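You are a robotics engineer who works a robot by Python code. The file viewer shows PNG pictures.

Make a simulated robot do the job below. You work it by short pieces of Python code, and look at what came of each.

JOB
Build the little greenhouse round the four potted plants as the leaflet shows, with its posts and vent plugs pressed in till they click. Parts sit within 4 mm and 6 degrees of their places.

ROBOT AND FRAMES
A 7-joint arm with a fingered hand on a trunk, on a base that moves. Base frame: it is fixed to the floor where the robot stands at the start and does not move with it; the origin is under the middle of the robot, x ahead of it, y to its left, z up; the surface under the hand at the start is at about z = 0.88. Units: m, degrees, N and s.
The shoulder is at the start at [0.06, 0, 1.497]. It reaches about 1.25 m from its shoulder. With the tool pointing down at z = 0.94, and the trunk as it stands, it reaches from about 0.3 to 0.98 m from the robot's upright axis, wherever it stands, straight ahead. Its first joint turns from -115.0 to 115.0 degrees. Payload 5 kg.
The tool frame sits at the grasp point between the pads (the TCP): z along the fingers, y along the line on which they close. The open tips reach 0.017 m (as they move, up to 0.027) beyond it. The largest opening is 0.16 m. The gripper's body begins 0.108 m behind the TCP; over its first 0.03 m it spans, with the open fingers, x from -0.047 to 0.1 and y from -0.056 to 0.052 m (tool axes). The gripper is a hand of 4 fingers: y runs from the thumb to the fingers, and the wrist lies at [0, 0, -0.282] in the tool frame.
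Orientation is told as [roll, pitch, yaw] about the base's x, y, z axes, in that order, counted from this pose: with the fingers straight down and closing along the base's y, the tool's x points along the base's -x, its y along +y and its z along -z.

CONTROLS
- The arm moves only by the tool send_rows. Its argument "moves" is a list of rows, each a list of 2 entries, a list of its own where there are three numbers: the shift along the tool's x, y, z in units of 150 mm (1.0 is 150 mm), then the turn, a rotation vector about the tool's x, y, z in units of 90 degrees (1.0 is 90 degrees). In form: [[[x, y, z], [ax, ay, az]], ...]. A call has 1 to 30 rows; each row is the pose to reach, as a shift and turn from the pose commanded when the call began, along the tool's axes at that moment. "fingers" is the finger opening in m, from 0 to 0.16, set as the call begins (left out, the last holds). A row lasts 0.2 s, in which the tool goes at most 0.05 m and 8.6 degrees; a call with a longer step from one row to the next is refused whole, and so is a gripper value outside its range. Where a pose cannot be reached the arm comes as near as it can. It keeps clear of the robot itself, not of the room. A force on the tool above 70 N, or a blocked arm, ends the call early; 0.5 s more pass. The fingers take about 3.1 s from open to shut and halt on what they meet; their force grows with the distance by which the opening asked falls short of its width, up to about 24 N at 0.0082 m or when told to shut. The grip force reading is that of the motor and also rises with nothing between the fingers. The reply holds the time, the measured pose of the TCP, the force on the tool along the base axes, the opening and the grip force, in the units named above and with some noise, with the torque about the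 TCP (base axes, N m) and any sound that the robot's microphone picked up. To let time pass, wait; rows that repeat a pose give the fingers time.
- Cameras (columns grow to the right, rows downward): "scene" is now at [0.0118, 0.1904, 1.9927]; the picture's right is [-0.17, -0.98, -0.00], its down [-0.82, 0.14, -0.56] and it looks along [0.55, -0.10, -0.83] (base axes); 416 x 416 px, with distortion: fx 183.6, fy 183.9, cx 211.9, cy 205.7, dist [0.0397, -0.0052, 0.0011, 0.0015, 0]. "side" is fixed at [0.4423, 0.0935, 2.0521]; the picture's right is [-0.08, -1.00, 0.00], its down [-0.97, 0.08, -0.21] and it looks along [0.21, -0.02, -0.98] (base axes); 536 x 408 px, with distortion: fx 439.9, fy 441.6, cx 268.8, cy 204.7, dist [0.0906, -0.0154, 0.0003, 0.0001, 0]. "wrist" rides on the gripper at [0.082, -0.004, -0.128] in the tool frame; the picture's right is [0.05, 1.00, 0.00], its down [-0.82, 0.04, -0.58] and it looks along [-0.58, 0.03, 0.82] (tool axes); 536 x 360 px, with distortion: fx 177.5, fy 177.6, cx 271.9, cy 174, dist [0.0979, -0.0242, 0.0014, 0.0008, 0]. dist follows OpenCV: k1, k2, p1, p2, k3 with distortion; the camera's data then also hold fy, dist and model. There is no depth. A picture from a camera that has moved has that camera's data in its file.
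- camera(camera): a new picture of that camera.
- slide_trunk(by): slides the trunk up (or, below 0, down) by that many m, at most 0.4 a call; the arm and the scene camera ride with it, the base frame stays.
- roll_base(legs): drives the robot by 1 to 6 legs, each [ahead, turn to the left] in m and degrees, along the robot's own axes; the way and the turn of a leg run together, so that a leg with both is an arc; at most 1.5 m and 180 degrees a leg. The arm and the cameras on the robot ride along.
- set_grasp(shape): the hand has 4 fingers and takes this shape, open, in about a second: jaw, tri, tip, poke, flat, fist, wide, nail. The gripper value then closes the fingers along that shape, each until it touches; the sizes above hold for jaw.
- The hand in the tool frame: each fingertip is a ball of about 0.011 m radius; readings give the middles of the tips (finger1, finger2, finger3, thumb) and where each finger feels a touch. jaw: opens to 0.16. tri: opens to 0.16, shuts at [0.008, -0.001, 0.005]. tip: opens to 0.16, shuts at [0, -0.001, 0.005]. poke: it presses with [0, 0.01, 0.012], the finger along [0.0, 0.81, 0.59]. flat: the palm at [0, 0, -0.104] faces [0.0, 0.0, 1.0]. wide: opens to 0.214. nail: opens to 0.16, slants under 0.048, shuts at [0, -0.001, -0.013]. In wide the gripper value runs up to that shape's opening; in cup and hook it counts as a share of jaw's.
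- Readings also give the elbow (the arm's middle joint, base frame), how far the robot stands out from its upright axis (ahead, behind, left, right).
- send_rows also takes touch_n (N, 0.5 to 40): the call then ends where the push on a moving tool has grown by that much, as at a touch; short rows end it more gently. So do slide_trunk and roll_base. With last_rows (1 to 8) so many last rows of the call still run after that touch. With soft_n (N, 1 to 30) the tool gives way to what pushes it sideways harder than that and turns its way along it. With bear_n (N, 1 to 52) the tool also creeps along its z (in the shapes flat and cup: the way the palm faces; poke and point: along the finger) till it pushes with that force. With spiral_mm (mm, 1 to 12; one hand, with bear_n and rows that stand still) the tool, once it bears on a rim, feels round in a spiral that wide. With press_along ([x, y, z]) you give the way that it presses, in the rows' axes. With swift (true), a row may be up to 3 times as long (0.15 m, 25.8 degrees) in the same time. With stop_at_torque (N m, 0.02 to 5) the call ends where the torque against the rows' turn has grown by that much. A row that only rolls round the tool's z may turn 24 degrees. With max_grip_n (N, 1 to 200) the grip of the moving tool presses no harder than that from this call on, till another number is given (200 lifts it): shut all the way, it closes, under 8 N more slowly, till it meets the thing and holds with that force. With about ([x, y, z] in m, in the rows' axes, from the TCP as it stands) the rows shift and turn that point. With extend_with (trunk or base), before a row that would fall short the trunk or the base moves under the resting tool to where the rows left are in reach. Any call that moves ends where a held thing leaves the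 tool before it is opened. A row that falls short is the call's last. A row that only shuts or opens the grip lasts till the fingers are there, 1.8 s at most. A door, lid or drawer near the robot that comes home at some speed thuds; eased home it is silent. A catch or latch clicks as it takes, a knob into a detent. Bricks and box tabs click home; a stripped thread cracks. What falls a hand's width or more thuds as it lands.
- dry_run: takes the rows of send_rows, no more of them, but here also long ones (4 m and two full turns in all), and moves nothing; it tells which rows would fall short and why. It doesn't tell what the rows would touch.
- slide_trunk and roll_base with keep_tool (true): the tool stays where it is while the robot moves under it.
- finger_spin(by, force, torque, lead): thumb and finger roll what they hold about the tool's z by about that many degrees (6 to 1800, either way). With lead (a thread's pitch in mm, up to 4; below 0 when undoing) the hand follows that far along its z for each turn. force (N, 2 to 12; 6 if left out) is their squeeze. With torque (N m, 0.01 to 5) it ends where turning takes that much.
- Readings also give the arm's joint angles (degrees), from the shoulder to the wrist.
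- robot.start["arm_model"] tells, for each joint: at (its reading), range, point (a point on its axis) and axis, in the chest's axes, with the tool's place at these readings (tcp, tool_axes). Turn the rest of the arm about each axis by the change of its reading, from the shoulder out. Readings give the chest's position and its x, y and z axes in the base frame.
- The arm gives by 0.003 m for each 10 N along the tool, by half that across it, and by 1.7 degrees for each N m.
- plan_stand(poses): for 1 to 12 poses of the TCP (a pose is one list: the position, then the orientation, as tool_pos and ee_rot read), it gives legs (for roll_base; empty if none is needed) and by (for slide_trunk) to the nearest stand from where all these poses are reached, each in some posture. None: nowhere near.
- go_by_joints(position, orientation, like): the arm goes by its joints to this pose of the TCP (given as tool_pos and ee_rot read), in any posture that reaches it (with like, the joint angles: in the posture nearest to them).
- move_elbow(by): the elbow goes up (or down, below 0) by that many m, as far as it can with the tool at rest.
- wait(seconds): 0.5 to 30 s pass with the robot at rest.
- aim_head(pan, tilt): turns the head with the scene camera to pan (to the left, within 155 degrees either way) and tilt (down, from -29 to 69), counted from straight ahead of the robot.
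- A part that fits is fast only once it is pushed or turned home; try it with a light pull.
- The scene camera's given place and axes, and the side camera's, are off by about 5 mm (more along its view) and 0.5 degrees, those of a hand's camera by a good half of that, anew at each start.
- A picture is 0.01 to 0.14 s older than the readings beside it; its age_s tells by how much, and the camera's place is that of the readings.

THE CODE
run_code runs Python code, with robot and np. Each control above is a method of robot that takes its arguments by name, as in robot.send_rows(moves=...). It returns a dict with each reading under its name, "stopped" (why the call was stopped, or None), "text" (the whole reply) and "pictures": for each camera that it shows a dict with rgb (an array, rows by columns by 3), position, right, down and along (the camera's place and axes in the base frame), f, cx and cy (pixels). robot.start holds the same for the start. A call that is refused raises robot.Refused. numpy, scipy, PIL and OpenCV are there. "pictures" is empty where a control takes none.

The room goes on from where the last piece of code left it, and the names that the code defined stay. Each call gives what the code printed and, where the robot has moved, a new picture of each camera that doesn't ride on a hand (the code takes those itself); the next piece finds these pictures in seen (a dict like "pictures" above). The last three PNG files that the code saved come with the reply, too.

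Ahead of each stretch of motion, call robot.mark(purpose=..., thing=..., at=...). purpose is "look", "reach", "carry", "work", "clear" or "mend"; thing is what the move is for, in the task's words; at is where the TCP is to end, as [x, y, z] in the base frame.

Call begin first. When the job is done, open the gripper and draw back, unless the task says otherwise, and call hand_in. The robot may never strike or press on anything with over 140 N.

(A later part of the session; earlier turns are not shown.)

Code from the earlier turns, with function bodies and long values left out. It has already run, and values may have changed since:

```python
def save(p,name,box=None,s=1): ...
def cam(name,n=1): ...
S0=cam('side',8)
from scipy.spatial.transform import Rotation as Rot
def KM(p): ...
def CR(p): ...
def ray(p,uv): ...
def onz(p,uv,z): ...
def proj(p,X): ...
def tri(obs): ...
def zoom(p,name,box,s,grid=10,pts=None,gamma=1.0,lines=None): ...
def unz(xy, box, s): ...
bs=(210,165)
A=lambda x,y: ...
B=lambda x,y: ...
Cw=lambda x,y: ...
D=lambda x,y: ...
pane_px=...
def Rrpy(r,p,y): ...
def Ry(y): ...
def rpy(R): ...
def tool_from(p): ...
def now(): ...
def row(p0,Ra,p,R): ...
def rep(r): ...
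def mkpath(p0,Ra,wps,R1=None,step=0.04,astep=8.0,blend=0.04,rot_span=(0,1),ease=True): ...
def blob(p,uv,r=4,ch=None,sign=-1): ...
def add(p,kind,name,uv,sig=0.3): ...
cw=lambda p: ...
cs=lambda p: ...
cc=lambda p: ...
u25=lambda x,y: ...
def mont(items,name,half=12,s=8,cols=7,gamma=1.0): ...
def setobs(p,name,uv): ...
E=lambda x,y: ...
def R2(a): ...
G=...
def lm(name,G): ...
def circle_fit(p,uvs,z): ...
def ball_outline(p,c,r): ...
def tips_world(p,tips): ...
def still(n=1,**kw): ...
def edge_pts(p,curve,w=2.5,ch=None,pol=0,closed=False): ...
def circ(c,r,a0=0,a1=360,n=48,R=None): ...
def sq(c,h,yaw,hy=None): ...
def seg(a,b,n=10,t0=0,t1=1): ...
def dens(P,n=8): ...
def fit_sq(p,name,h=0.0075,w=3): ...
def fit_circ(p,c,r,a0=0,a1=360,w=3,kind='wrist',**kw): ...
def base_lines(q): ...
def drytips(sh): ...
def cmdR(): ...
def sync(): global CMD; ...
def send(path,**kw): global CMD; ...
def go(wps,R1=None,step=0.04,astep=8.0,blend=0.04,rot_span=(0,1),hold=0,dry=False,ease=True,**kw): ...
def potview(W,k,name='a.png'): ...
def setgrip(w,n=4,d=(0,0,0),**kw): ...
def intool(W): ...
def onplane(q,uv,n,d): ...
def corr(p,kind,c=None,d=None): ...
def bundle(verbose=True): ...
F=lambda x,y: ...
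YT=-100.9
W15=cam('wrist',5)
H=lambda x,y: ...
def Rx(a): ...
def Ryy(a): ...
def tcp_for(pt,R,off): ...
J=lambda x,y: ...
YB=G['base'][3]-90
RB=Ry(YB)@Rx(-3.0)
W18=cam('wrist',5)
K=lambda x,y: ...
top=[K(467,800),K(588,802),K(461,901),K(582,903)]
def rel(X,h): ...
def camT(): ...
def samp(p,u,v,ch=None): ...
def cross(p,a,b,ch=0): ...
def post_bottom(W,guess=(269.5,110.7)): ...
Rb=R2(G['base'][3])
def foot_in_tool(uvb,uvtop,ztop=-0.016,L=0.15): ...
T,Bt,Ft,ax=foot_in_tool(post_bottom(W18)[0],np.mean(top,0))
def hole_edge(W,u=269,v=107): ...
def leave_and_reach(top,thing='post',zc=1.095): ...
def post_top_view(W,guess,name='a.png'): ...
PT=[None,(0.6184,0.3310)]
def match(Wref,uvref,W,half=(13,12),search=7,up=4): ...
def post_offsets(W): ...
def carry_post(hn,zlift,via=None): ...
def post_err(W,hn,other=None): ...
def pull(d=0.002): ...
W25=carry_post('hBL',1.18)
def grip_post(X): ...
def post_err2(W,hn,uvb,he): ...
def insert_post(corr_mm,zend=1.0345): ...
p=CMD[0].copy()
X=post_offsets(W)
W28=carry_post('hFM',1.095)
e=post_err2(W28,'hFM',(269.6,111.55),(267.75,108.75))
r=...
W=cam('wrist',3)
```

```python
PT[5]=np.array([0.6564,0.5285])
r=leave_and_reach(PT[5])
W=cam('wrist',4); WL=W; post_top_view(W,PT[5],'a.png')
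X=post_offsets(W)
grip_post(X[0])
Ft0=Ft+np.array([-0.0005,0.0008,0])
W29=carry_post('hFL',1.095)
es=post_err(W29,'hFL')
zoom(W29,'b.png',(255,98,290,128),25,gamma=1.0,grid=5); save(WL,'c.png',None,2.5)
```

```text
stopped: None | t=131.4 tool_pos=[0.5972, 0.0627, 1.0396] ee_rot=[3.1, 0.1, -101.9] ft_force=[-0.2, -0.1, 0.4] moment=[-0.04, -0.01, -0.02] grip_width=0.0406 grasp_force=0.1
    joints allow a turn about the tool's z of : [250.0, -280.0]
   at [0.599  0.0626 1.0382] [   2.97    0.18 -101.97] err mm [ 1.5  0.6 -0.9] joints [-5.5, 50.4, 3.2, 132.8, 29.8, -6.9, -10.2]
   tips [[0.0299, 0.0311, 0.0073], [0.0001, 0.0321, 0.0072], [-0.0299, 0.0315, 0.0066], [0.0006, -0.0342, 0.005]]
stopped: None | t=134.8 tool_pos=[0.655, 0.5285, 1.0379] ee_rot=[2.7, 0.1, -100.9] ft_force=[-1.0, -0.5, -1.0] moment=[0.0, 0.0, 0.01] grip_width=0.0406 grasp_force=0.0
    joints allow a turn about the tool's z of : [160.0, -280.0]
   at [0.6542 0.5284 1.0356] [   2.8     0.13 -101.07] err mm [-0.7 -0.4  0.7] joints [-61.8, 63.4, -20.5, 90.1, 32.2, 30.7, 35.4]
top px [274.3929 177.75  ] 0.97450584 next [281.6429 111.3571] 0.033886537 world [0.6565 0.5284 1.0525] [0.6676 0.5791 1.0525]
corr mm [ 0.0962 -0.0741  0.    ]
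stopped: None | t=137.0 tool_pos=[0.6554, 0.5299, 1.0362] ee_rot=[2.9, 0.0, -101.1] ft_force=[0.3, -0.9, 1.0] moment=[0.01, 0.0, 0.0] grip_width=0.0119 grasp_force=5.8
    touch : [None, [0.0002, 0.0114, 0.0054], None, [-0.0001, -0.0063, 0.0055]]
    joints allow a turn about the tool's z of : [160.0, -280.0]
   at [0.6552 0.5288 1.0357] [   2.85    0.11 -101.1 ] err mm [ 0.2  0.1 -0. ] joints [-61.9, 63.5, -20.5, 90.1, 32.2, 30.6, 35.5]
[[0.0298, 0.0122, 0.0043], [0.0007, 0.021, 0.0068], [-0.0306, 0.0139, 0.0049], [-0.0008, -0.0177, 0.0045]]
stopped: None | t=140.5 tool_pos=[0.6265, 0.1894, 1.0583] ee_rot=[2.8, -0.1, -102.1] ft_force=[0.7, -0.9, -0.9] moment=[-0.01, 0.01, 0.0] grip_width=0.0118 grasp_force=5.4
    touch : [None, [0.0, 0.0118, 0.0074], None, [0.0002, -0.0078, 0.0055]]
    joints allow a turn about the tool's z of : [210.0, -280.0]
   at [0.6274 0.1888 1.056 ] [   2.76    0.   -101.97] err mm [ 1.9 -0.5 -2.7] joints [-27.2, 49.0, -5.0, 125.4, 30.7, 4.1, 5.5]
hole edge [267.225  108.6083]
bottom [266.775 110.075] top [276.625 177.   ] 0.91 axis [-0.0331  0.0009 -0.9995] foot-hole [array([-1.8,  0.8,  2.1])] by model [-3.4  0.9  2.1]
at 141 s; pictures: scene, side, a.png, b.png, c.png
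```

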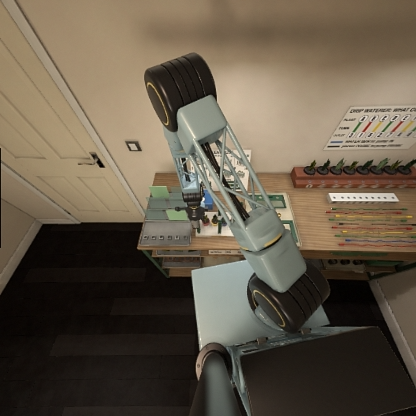

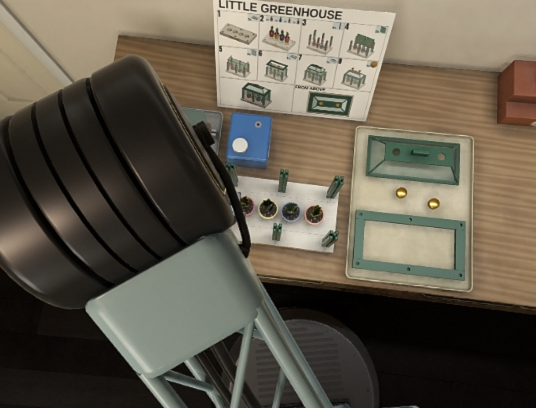

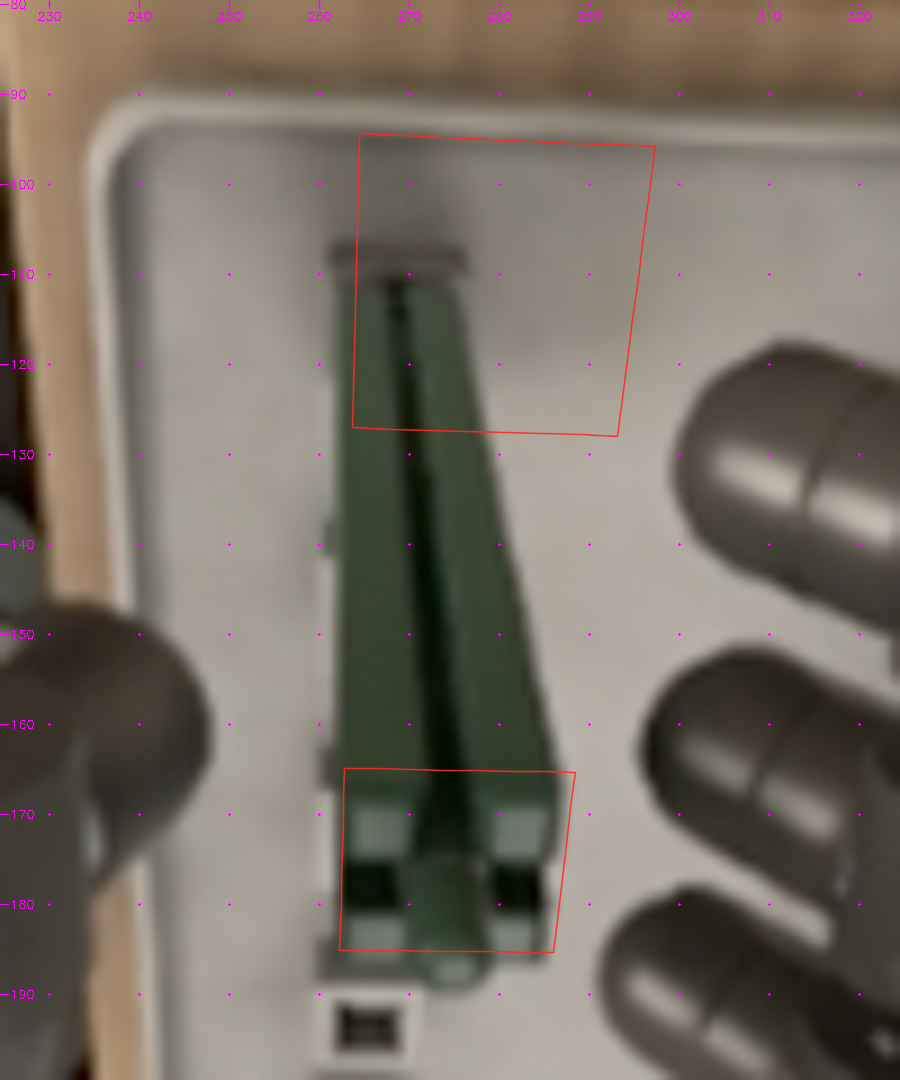

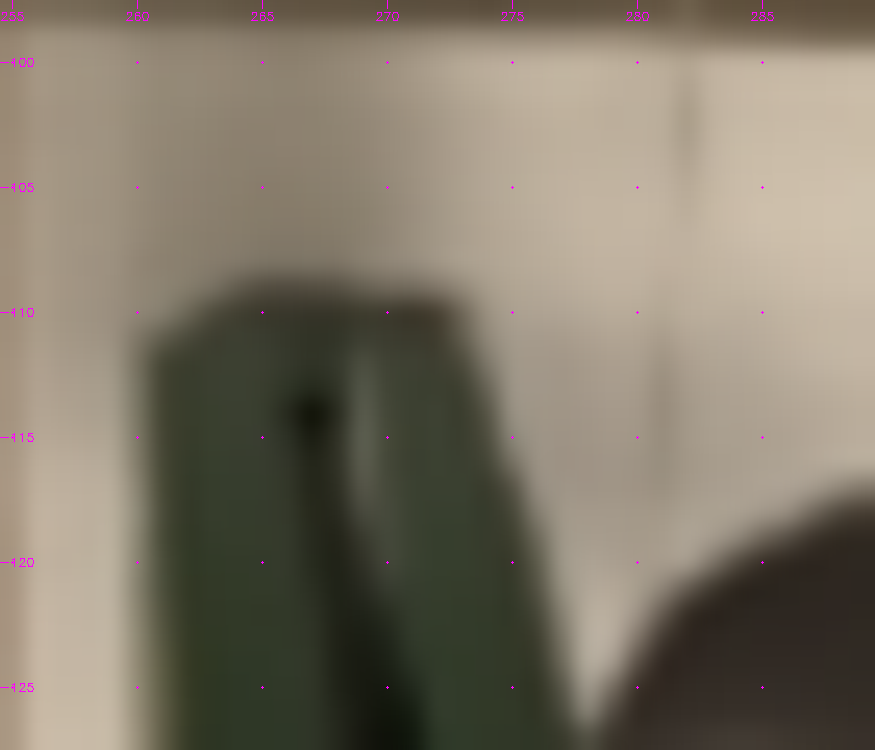

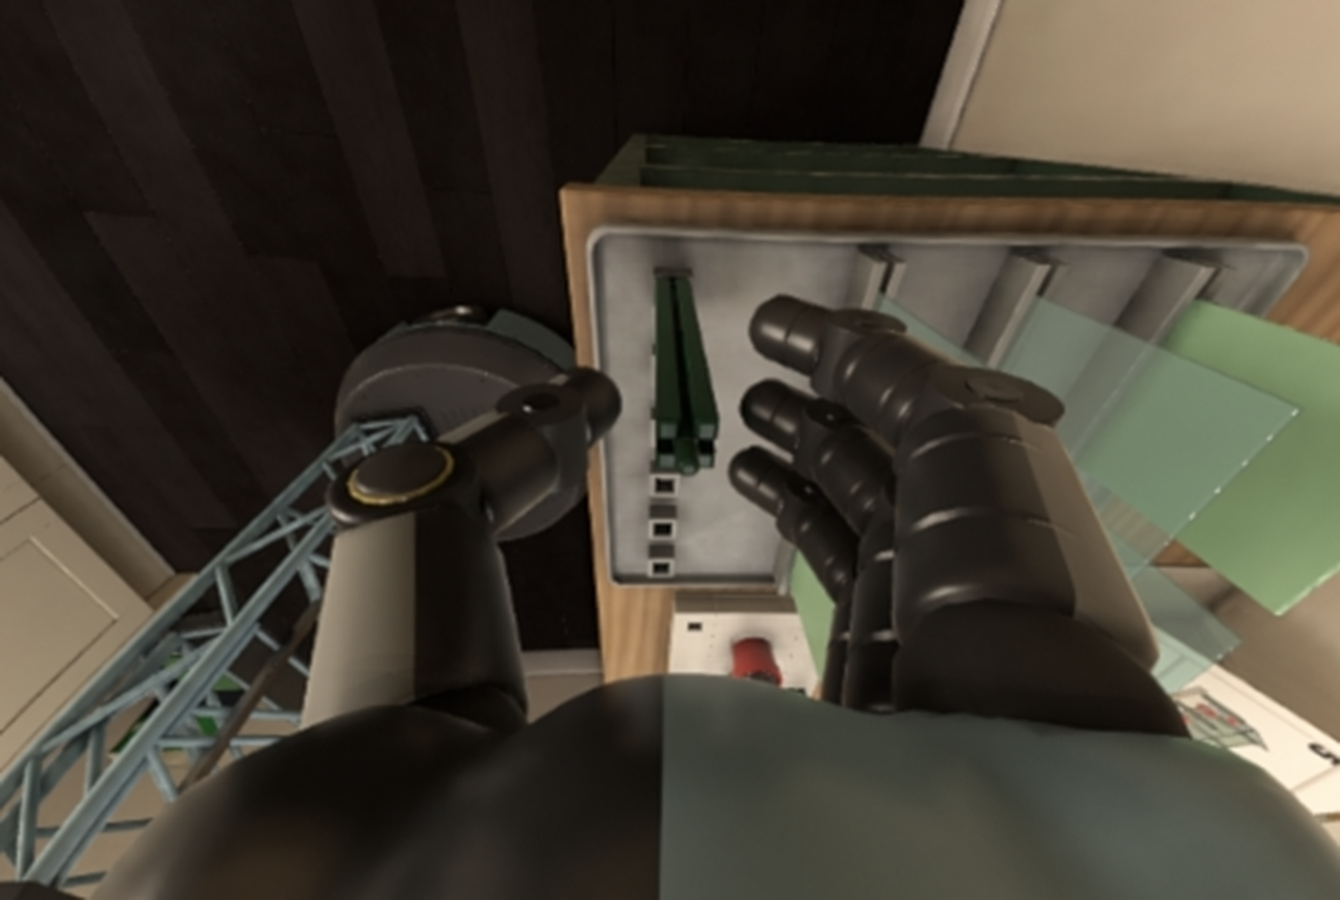

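```python
uvb=(266.8,111.05)
e=post_err2(W29,'hFL',uvb,(268.65,109.1))
uvt,s=match(W18,np.mean(top,0),W29,(11,8),5); T,Bt,F_,ax=foot_in_tool(uvb,uvt,ztop=-0.017)
print((RB@ax)@Rb)
def align(a,b):
    a=a/np.linalg.norm(a); b=np.array(b,float); v=np.cross(a,b); s=np.linalg.norm(v)
    return Rot.from_rotvec(v/s*np.arctan2(s,a@b)).as_matrix()
Rn=Rot.from_rotvec(0.85*Rot.from_matrix(align(RB@ax,(0,0,-1))).as_rotvec()).as_matrix()@RB
foot=CMD[0]+RB@F_+Rb@[-e[0]*1e-3*0.9,-(e[1]+0.4)*1e-3,0]
p=foot-Rn@F_; print(p-CMD[0],rpy(Rn))
robot.mark(purpose='work',thing='post',at=[p[0],p[1],1.037])
r=send([(p+[0,0,-0.0003],Rn),(p+[0,0,-0.0008],Rn)])
W30=cam('wrist',5); es=post_err(W30,'hFL')
zoom(W30,'b.png',(255,98,290,128),25,gamma=1.0,grid=5)
```

```text
foot-hole [-3.9 -0.2  3.1] by model [-3.4 -0.3  3.1]
[-0.0277 -0.0112 -0.9996]
[-0.0003 -0.0016 -0.    ] [   4.3498    0.5455 -101.8148]
stopped: None | t=141.1 tool_pos=[0.6258, 0.1865, 1.0586] ee_rot=[4.3, 0.6, -102.0] ft_force=[-0.2, 0.3, -1.0] moment=[0.02, 0.0, 0.01] grip_width=0.0118 grasp_force=5.5
    touch : [None, [-0.0004, 0.0118, 0.0067], None, [0.0004, -0.008, 0.0054]]
    joints allow a turn about the tool's z of : [220.0, -360.0]
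   at [0.625  0.1867 1.0574] [   4.31    0.58 -102.09] err mm [-0.1 -0.9 -0.5] joints [-26.1, 48.7, -3.6, 126.6, 30.8, 1.2, 5.2]
hole edge [266.35   108.3167]
bottom [267.175 110.45 ] top [276.375 177.   ] 0.91 axis [-0.0006  0.0076 -1.    ] foot-hole [array([0.1, 0.3, 3.6])] by model [-0.6 -0.6  3.6]
at 141 s; pictures: scene, side, b.png
```

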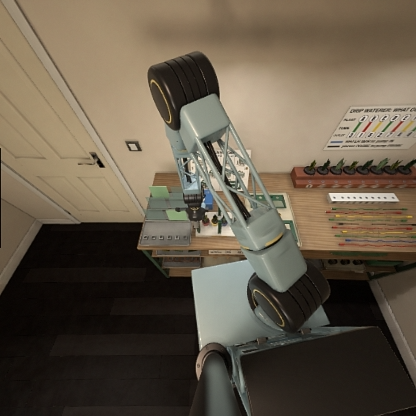

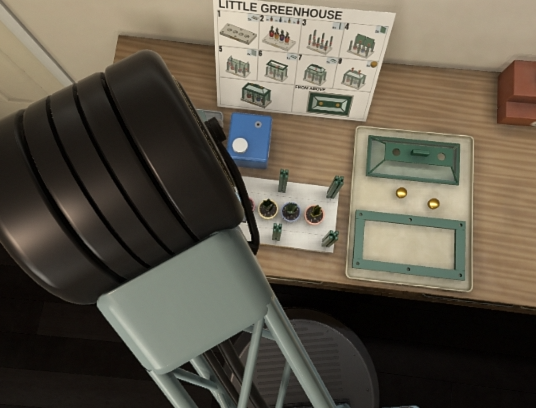

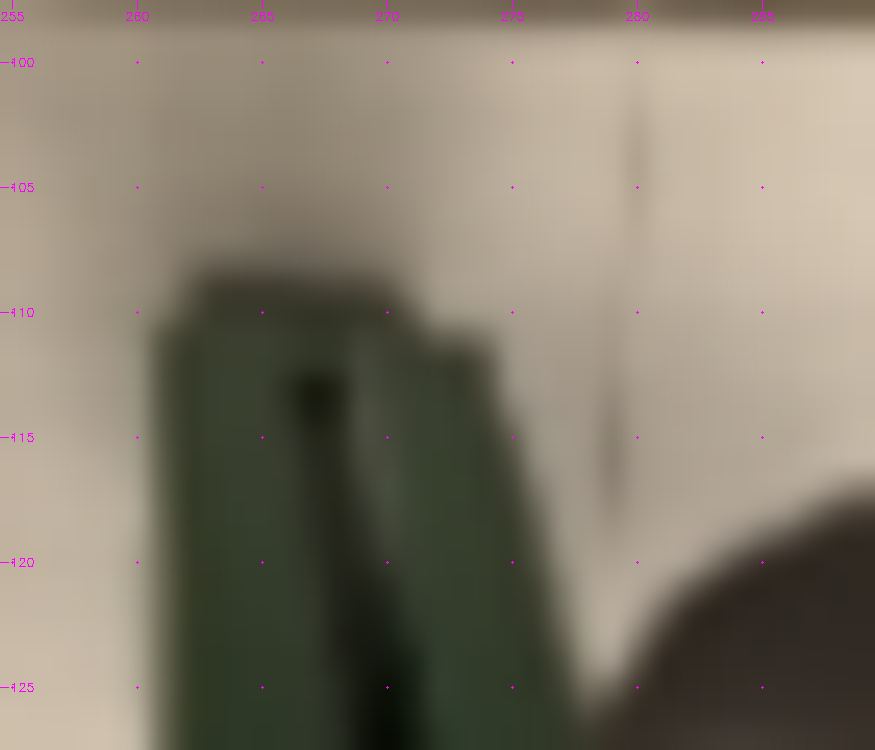

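```python
p=CMD[0]+Rb@[-0.0002,-0.0003,0]
zs=[p[2]-0.002,p[2]-0.004,p[2]-0.006]; zs+=list(np.linspace(zs[-1],1.0325,6)[1:])
r=send([((p[0],p[1],z),Rn) for z in zs],touch_n=7)
if 'snap' in str(r.get('heard')): r=pull(0.0038)
W=cam('wrist',3); print(post_bottom(W)); zoom(W,'a.png',(230,90,320,200),8,gamma=0.8)
```

```text
stopped: stopped in row 8: the force on the tool changed by as much as was asked; the commanded pose now lies on the row's line, as far along as the tool got | t=143.4 tool_pos=[0.6252, 0.188, 1.0371] ee_rot=[4.2, 0.6, -102.0] ft_force=[0.4, 0.5, 0.6] moment=[0.02, -0.02, 0.0] grip_width=0.0116 grasp_force=5.9
    touch : [None, [0.0001, 0.0119, 0.0073], None, [0.0, -0.0083, 0.0046]]
    joints allow a turn about the tool's z of : [230.0, -300.0]
    heard : snap
    stopped in row 8 : the force on the tool changed by as much as was asked; the commanded pose now lies on the row's line, as far along as the tool got
   sync cmd [0.6248 0.1872 1.0365] [   4.34    0.54 -101.82]  meas-cmd mm [0.5 1.  0.3] [-0.11 -0.11 -0.32]
   at [0.6252 0.1881 1.0368] [   4.23    0.43 -102.14] err mm [0.5 1.  0.3] joints [-25.0, 51.3, -2.2, 125.5, 30.6, -0.7, 5.2]
stopped: None | t=144.3 tool_pos=[0.6251, 0.1882, 1.0386] ee_rot=[4.2, 0.6, -102.0] ft_force=[0.9, 1.9, -4.3] moment=[0.01, 0.05, -0.04] grip_width=0.0117 grasp_force=4.5
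    mean force : [1.03, 1.0, -4.82]
    touch : [None, [-0.0004, 0.0111, 0.008], None, [-0.0001, -0.009, 0.005]]
    joints allow a turn about the tool's z of : [230.0, -300.0]
   at [0.6262 0.1882 1.0378] [   4.12    0.55 -101.99] err mm [ 1.4  1.1 -2.5] joints [-25.0, 51.1, -2.3, 125.6, 30.5, -0.5, 5.2]
(array([267.225 , 110.8042]), np.float64(14.099999999999966), (np.float64(110.65833333333333), np.float64(110.95)))
at 144 s; pictures: scene, side, a.png
```

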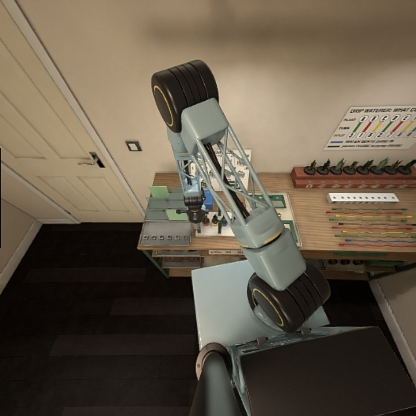

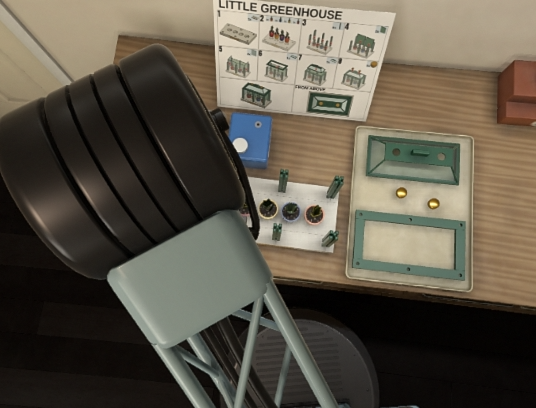

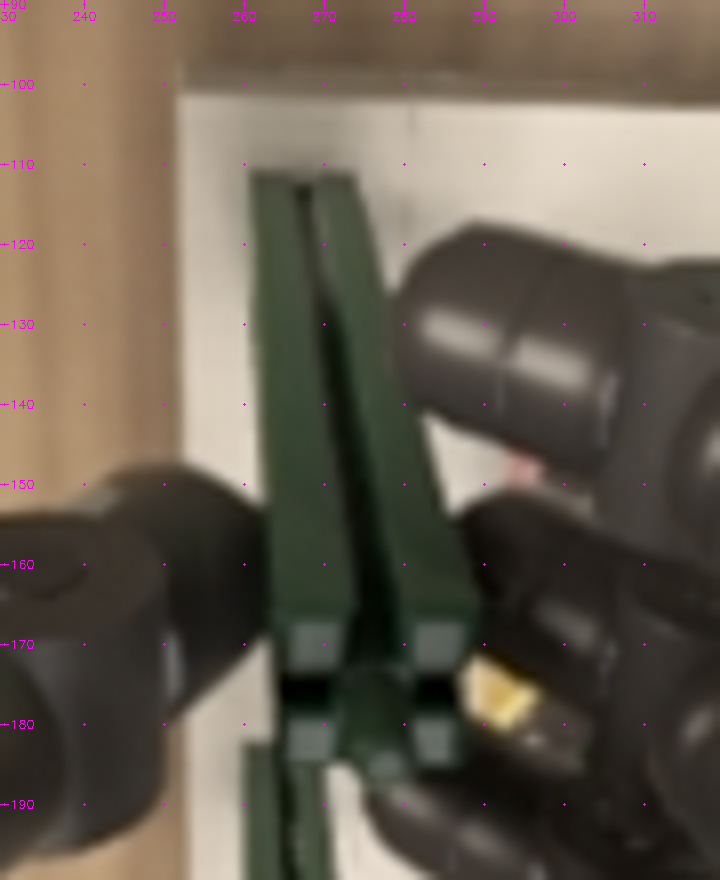

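```python
zoom(WL,'a.png',(335,90,536,290),6.5,gamma=0.9)
zoom(W15,'b.png',(335,0,536,160),6.5,gamma=0.9)
zoom(W25,'c.png',(185,0,400,75),6.5,gamma=0.9)
```

```text
at 144 s; pictures: a.png, b.png, c.png
```

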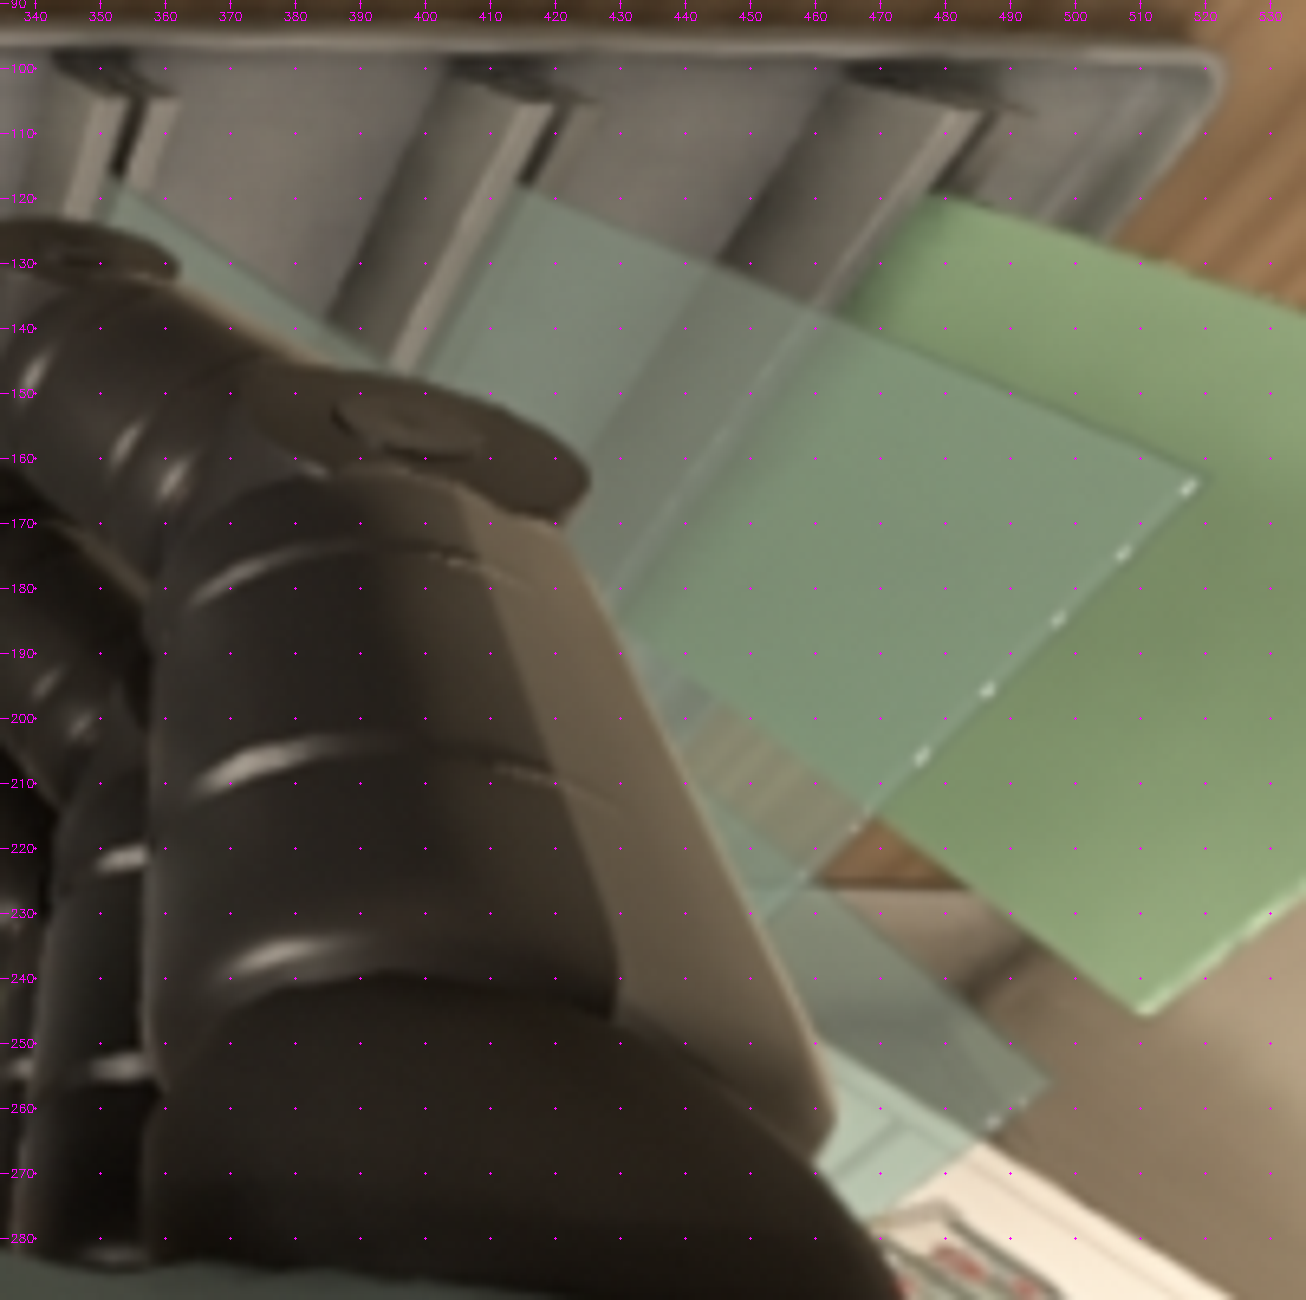

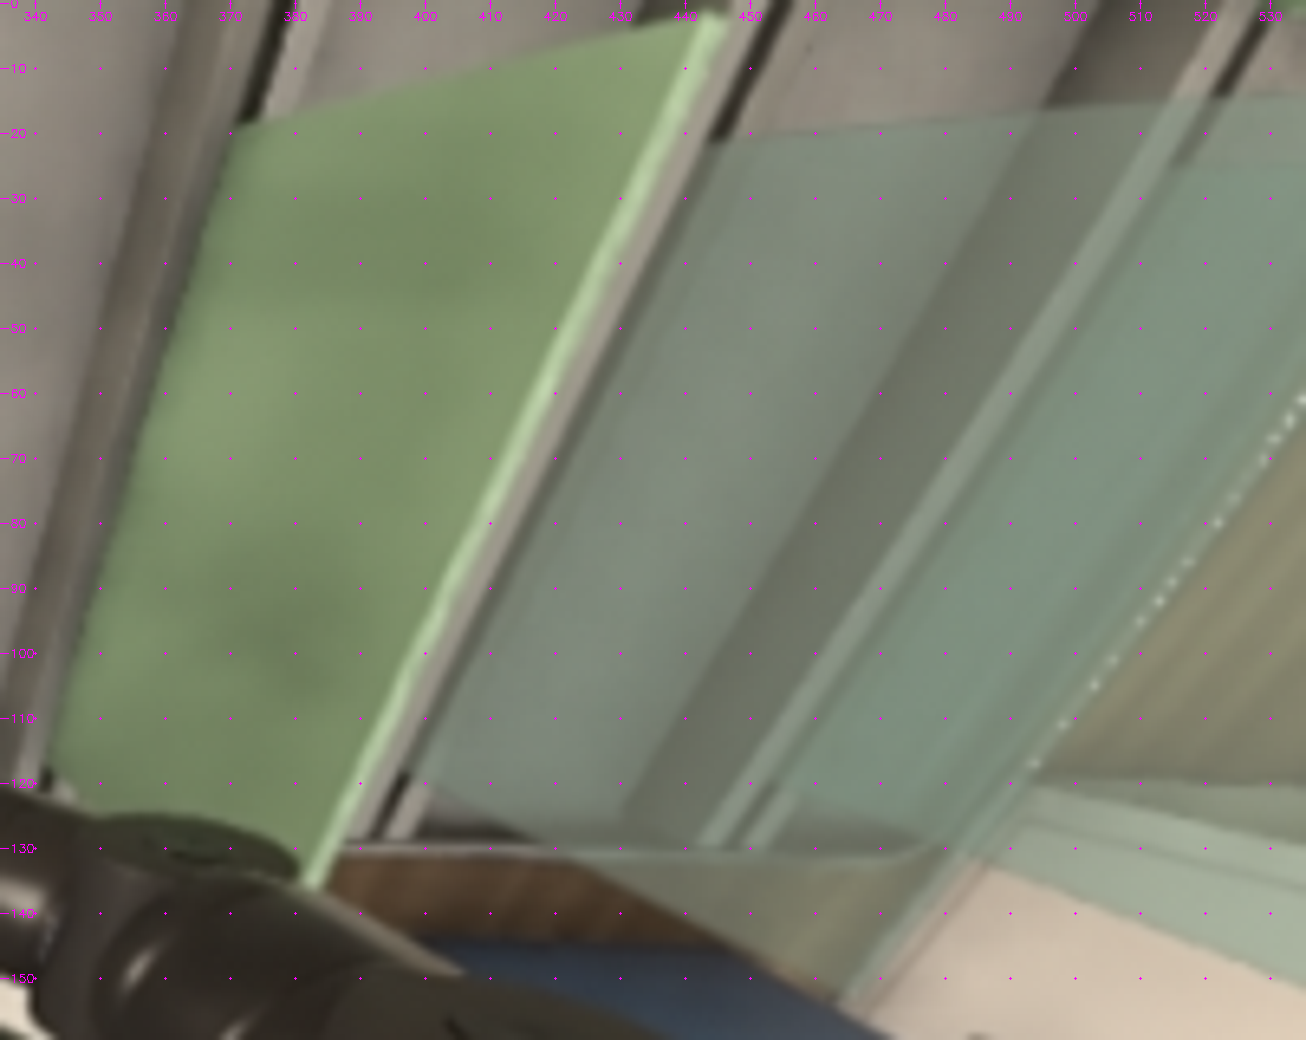

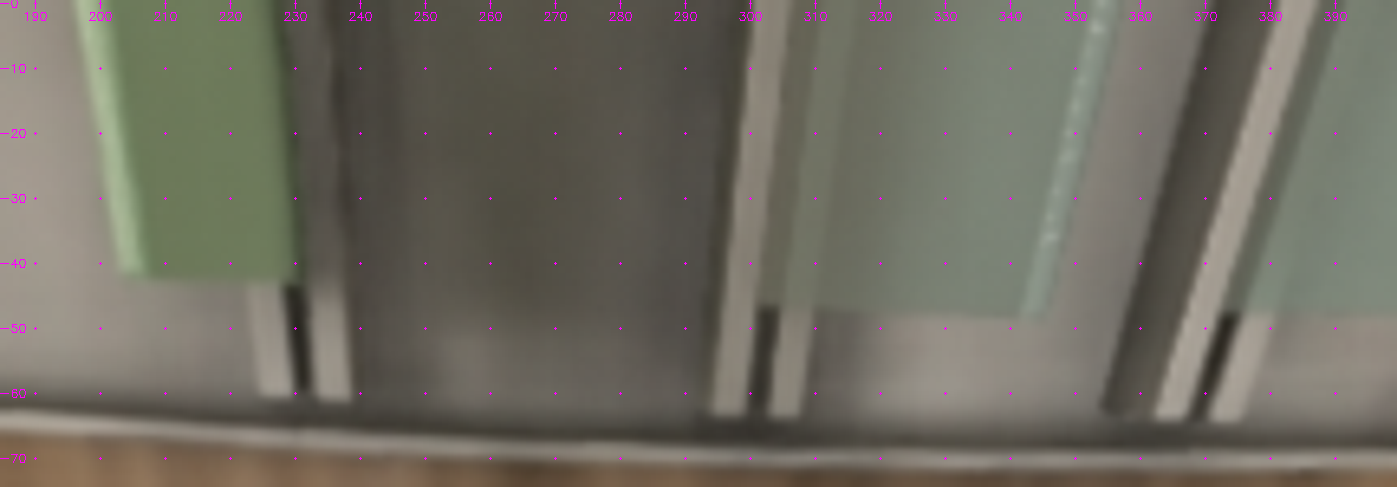

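```python
La=lambda x,y:unz((x,y),(335,90),6.5); Lb=lambda x,y:unz((x,y),(335,0),6.5); Lc=lambda x,y:unz((x,y),(185,0),6.5)
s0=cs(S0)
print('gFR L',tri([(s0,D(647,802)),(cw(W15),Lb(712,13))]))
print('gFR R',tri([(s0,D(1105,851)),(cw(W25),Lc(132,273))]))
print('cMR R',tri([(s0,D(1165,508)),(cw(W25),Lc(1033,320))]))
print('cML L',tri([(s0,D(165,385)),(cw(WL),La(1204,474))]))
print('gBL R',tri([(s0,D(682,130)),(cw(WL),La(1147,1014))]))
print('cBR L',tri([(s0,D(762,140)),(cw(WL),La(1050,1082))]))
print('rail',tri([(s0,pane_px['g_FR'][3]),(cw(W25),Lc(292,285))]),tri([(s0,pane_px['c_MR'][3]),(cw(W25),Lc(768,307))]),tri([(s0,pane_px['c_ML'][2]),(cw(WL),La(523,185))]))
for z in (1.03,1.032):
  for k,v in pane_px.items():
    t=onz(s0,v[:2],z); b=onz(s0,v[2:],0.912); print(z,k,t.mean(0),np.linalg.norm(t[0]-t[1]),np.degrees(np.arctan2(*(t[0]-t[1])[:2])),'lean',((t.mean(0)-b.mean(0))@R2(-10.9)*1e3).round(1))
```

```text
gFR L (array([0.7472, 0.37  , 1.0324]), [array([-0., -0.]), array([-0.,  0.])])
gFR R (array([0.7254, 0.2517, 1.0293]), [array([-0.1,  0. ]), array([0.2, 0.4])])
cMR R (array([0.8232, 0.2319, 1.0232]), [array([-0.1, -0.6]), array([-2.1,  0.4])])
cML L (array([0.8712, 0.4926, 1.0321]), [array([0.4, 0.4]), array([ 2.1, -0.4])])
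gBL R (array([0.9361, 0.3559, 1.0319]), [array([-0.1, -0.1]), array([-0.4, -0. ])])
cBR L (array([0.9306, 0.3338, 1.0324]), [array([0.1, 0.2]), array([0.7, 0. ])])
rail (array([0.7254, 0.2507, 0.9072]), [array([-0.,  0.]), array([0.1, 0.1])]) (array([0.8146, 0.2337, 0.9126]), [array([ 0., -0.]), array([-0.1, -0. ])]) (array([0.8644, 0.4932, 0.9093]), [array([-0.1, -0.1]), array([-0.3,  0.1])])
1.03 g_BL [0.949  0.4161 1.03  ] 0.12203679098261222 11.031439180694834 lean [  9.6   2.3 118. ]
1.03 c_BR [0.9214 0.2757 1.03  ] 0.12026176318329547 11.045090419216583 lean [  7.7   2.  118. ]
1.03 c_ML [0.861  0.4341 1.03  ] 0.12275423957871706 11.299291420693235 lean [  7.9   2.3 118. ]
1.03 c_MR [0.8306 0.291  1.03  ] 0.12233320654733529 10.895263176081043 lean [  4.6  -1.6 118. ]
1.03 c_FL [0.771  0.4512 1.03  ] 0.12386343217636994 11.164048949196937 lean [  6.6   0.1 118. ]
1.03 g_FR [0.737  0.3113 1.03  ] 0.12192264822705026 10.887277375715897 lean [  0.9   1.7 118. ]
1.032 g_BL [0.948  0.4154 1.032 ] 0.12179708198751805 11.031439180694893 lean [  8.8   1.5 120. ]
1.032 c_BR [0.9205 0.2754 1.032 ] 0.1200255407607882 11.045090419216585 lean [  6.9   1.5 120. ]
1.032 c_ML [0.8602 0.4335 1.032 ] 0.12251312134563304 11.299291420693292 lean [  7.2   1.5 120. ]
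1.032 c_MR [0.8299 0.2906 1.032 ] 0.12209291532227119 10.895263176081164 lean [  3.9  -2.1 120. ]
1.032 c_FL [0.7704 0.4505 1.032 ] 0.12362013522782803 11.164048949197005 lean [  6.1  -0.7 120. ]
1.032 g_FR [0.7364 0.3108 1.032 ] 0.12168316343520674 10.887277375715929 lean [  0.4   1.2 120. ]
at 144 s; pictures: none, as the robot has not moved
```

```python
ROLL=-4.5
RPn=Ry(YT)@Rx(ROLL)
OFFN=np.array([0,0.0005,0.005])
p=CMD[0].copy()
robot.mark(purpose='clear',thing='post',at=[p[0],p[1],1.095])
setgrip(0.034,2,(0,0,0.0005))
c=np.array([0.7364,0.3108]); t=tcp_for((*c,1.012),RPn,OFFN)
robot.mark(purpose='reach',thing='green pane',at=list(t))
r=go([(p[0],p[1],1.095),(t[0],t[1],1.095),t+[0,0,0.012],t],RPn,blend=[0.03,0.04,0.002],step=0.035,hold=1,rot_span=(0.2,0.7))
W31=cam('wrist',5)
zoom(W31,'a.png',(215,40,335,250),6,gamma=0.8)
S4=cam('side',5); zoom(S4,'b.png',(205,150,360,265),8)
```

```text
stopped: None | t=146.6 tool_pos=[0.6249, 0.1878, 1.0416] ee_rot=[4.2, 0.6, -102.0] ft_force=[0.5, -0.3, 0.7] moment=[0.0, -0.02, 0.03] grip_width=0.0345 grasp_force=0.0
    joints allow a turn about the tool's z of : [230.0, -300.0]
   at [0.6265 0.1882 1.0414] [   4.23    0.58 -102.07] err mm [1.7 1.1 0.6] joints [-25.1, 50.8, -2.4, 125.8, 30.5, -0.4, 5.2]
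   tips [[0.0304, 0.0265, 0.006], [0.0001, 0.0279, 0.0053], [-0.0296, 0.0268, 0.006], [0.0003, -0.0283, 0.0037]]
stopped: None | t=149.3 tool_pos=[0.734, 0.3111, 1.0158] ee_rot=[4.4, -0.2, -101.0] ft_force=[-0.7, -0.2, 0.0] moment=[0.05, 0.02, -0.02] grip_width=0.0344 grasp_force=0.0
    joints allow a turn about the tool's z of : [190.0, -270.0]
   at [0.7361 0.3101 1.0154] [   4.55   -0.   -100.97] err mm [ 0.6 -0.9 -1.6] joints [-40.3, 59.9, -13.9, 102.5, 30.6, 17.5, 15.6]
at 149 s; pictures: scene, side, a.png, b.png
```

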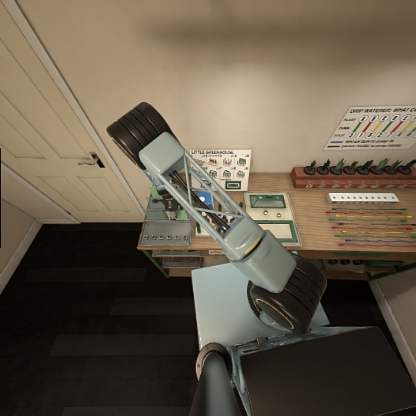

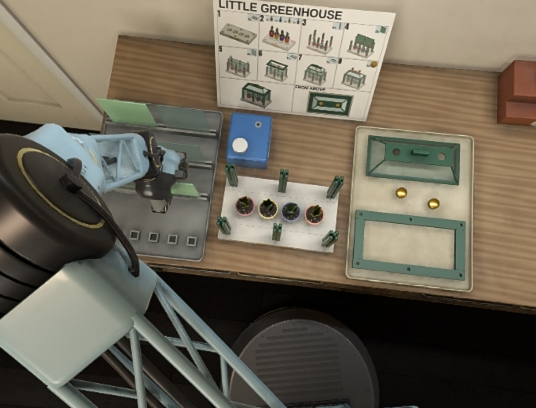

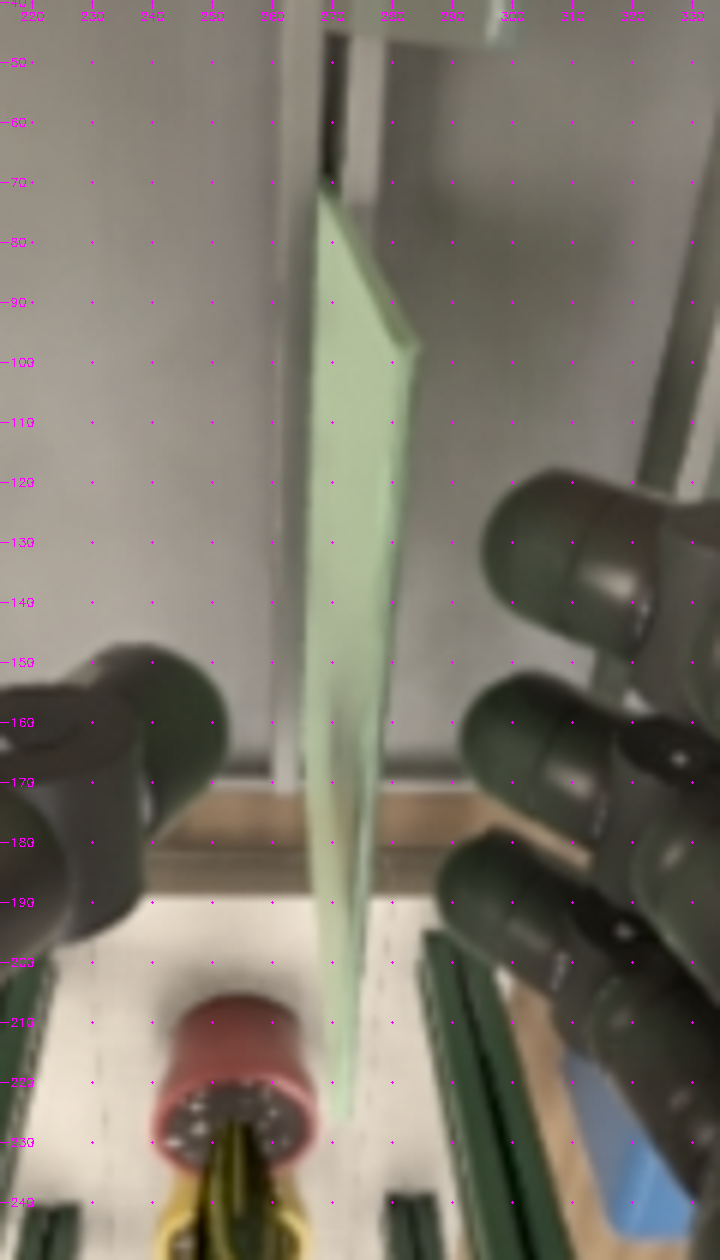

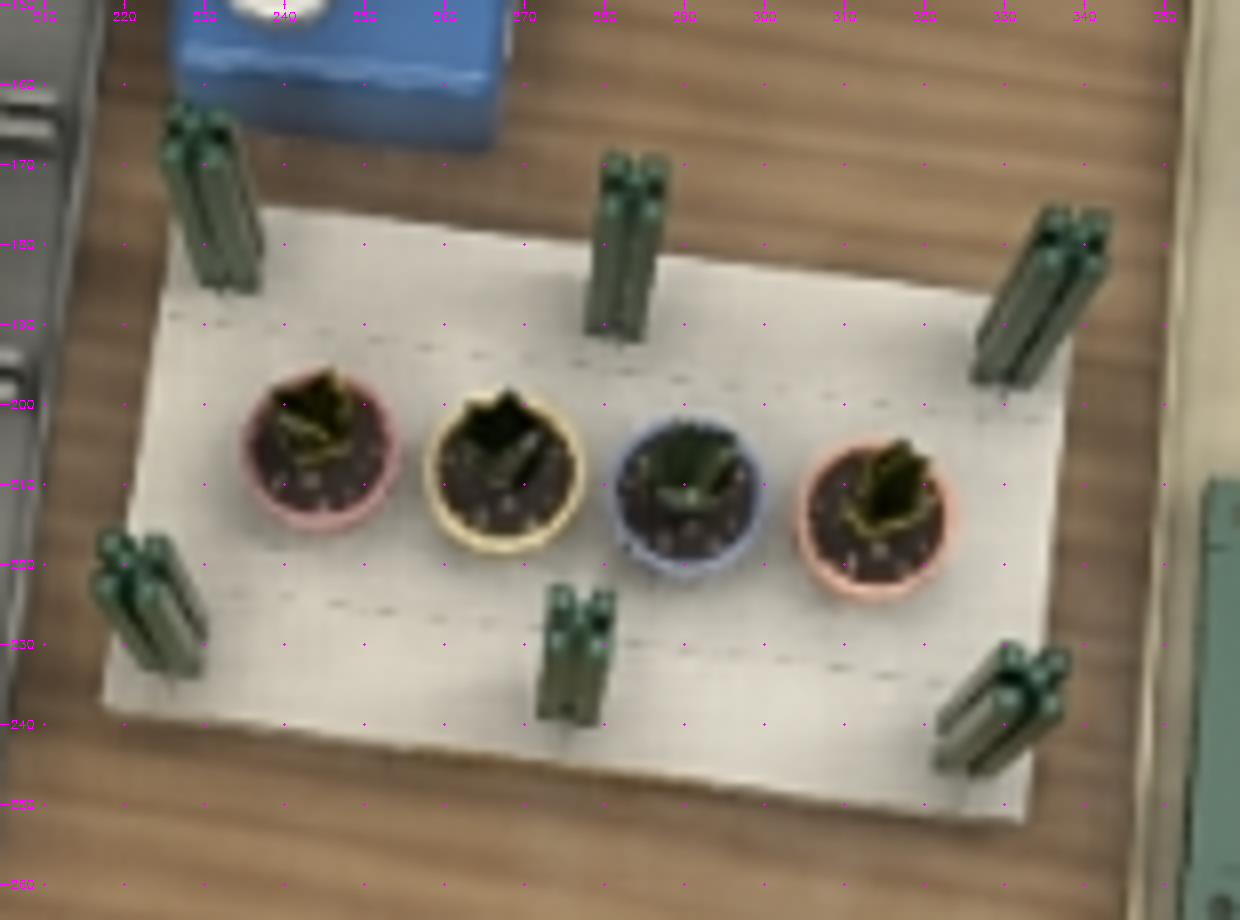

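```python
q=cw(W31)
X=onz(q,[(282.5,96.9),(271.7,226)],1.032); print(X,X.mean(0),np.linalg.norm(X[0]-X[1]))
Ls=lambda x,y:unz((x,y),(205,150),8)
ptop={'BL':Ls(198,132),'BM':Ls(632,186),'BR':Ls(1071,239),'FL':Ls(131,566),'FM':Ls(579,615),'FR':Ls(1028,679)}
for k,v in ptop.items(): print(k,rel(onz(cs(S4),v,1.054),lm('h'+k,G)))
print('base corners', [rel(onz(cs(S4),Ls(*x),0.9037),G['base'][:3]) for x in ((102,705),(1025,823))], [rel(onz(cs(S0),unz(x,bs,10),0.9037),G['base'][:3]) for x in ((76,732),(1233,879))])
p=CMD[0].copy()
r=send([(p+[0,0,dz],RPn) for dz in (0.0001,0.0002,0.0004,0.0006)],fingers=0.0,max_grip_n=14); print(r['fingertips'])
W32=cam('wrist',4); zoom(W32,'a.png',(215,40,335,250),6,gamma=0.8)
```

```text
[[0.7498 0.3684 1.032 ]
 [0.7268 0.2504 1.032 ]] [0.7383 0.3094 1.032 ] 0.12019558745911596
BL [ -0.2  -1.5 150.3]
BM [ -0.4  -0.1 150.3]
BR [ -0.3   1.  150.3]
FL [ -0.3  -1.1 150.3]
FM [  1.7  -0.1 150.3]
FR [ -0.3   1.1 150.3]
base corners [array([-87.3, 151.1,   0. ]), array([ -87.5, -151.7,    0. ])] [array([-87.6, 151.5,   0. ]), array([ -87.5, -152.1,    0. ])]
stopped: None | t=151.9 tool_pos=[0.7356, 0.3112, 1.0175] ee_rot=[4.5, -0.2, -101.0] ft_force=[0.5, 0.3, 0.4] moment=[0.02, -0.01, 0.02] grip_width=0.0002 grasp_force=13.9
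    touch : [[0.0302, -0.0004, 0.0057], [-0.0002, 0.0003, 0.0048], [-0.0302, -0.0009, 0.0058], [-0.0004, -0.0031, 0.0041]]
    joints allow a turn about the tool's z of : [190.0, -270.0]
   at [0.7364 0.311  1.0158] [   4.51   -0.01 -101.07] err mm [ 0.9 -0.  -1.7] joints [-40.4, 59.8, -13.9, 102.5, 30.6, 17.6, 15.6]
[[0.0297, 0.0075, 0.0057], [0.0008, 0.0084, 0.0051], [-0.0301, 0.0081, 0.0053], [-0.0004, -0.0133, 0.0039]]
at 152 s; pictures: scene, side, a.png
```

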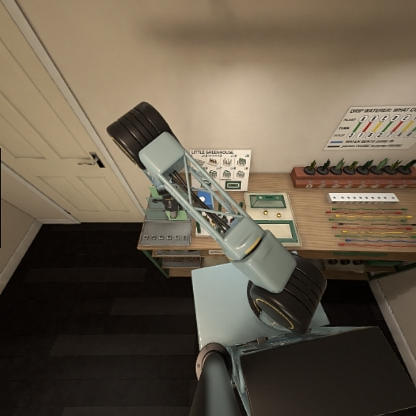

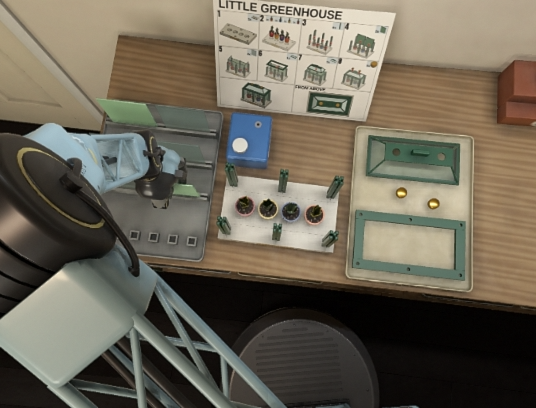

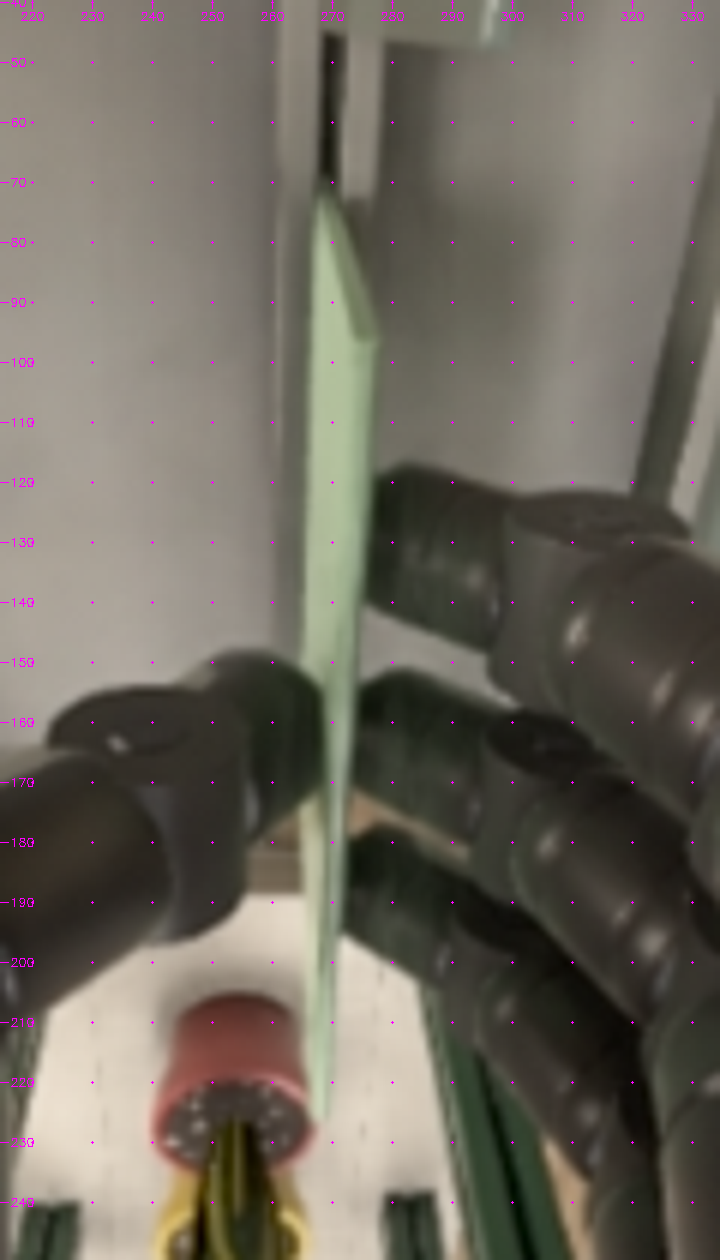

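```python
RBn=Ry(YB)@Rx(ROLL)
def slot(a,b): return (lm('h'+a,G)+lm('h'+b,G))/2
OFFN=np.array([0,-0.0014,0.005])
s=slot('BM','BR'); t=tcp_for((s[0],s[1],1.2005),RBn,OFFN)
robot.mark(purpose='carry',thing='green pane',at=[t[0],t[1],1.038])
p=CMD[0].copy()
path=mkpath(p,CMD[1],[(p[0],p[1],1.222),(t[0],t[1],1.222),t+[0,0,0.005]],RBn,0.04,8,[0.07,0.012],(0.3,0.8))
path=[(p+[0,0,0.008],CMD[1])]+path+[(t+[0,0,0.002],RBn),(t,RBn)]
r=send(path); print(r['fingertips'])
W33=cam('wrist',6); zoom(W33,'a.png',(215,40,335,250),6,gamma=0.8); zoom(W33,'b.png',(250,50,295,105),20,gamma=0.8,grid=5); save(W33,'c.png',None,2.5)
```

```text
stopped: None | t=155.8 tool_pos=[0.7156, -0.0302, 1.2042] ee_rot=[4.6, -0.1, -102.0] ft_force=[0.0, 0.5, 0.1] moment=[0.01, 0.0, -0.04] grip_width=0.0002 grasp_force=13.9
    touch : [[0.03, -0.0016, 0.0056], [0.0005, 0.0005, 0.0043], [-0.0303, 0.0005, 0.0054], [-0.0004, -0.0023, 0.0052]]
    joints allow a turn about the tool's z of : [220.0, -240.0]
   at [ 0.715  -0.0303  1.2018] [   4.69   -0.2  -102.03] err mm [-1.9  0.1 -3.8] joints [-12.1, 34.8, -17.6, 122.9, 25.8, 20.9, -13.9]
[[0.0304, 0.0072, 0.0058], [-0.0003, 0.0095, 0.0049], [-0.0301, 0.0081, 0.0053], [-0.0004, -0.0133, 0.0039]]
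at 156 s; pictures: scene, side, a.png, b.png, c.png
```

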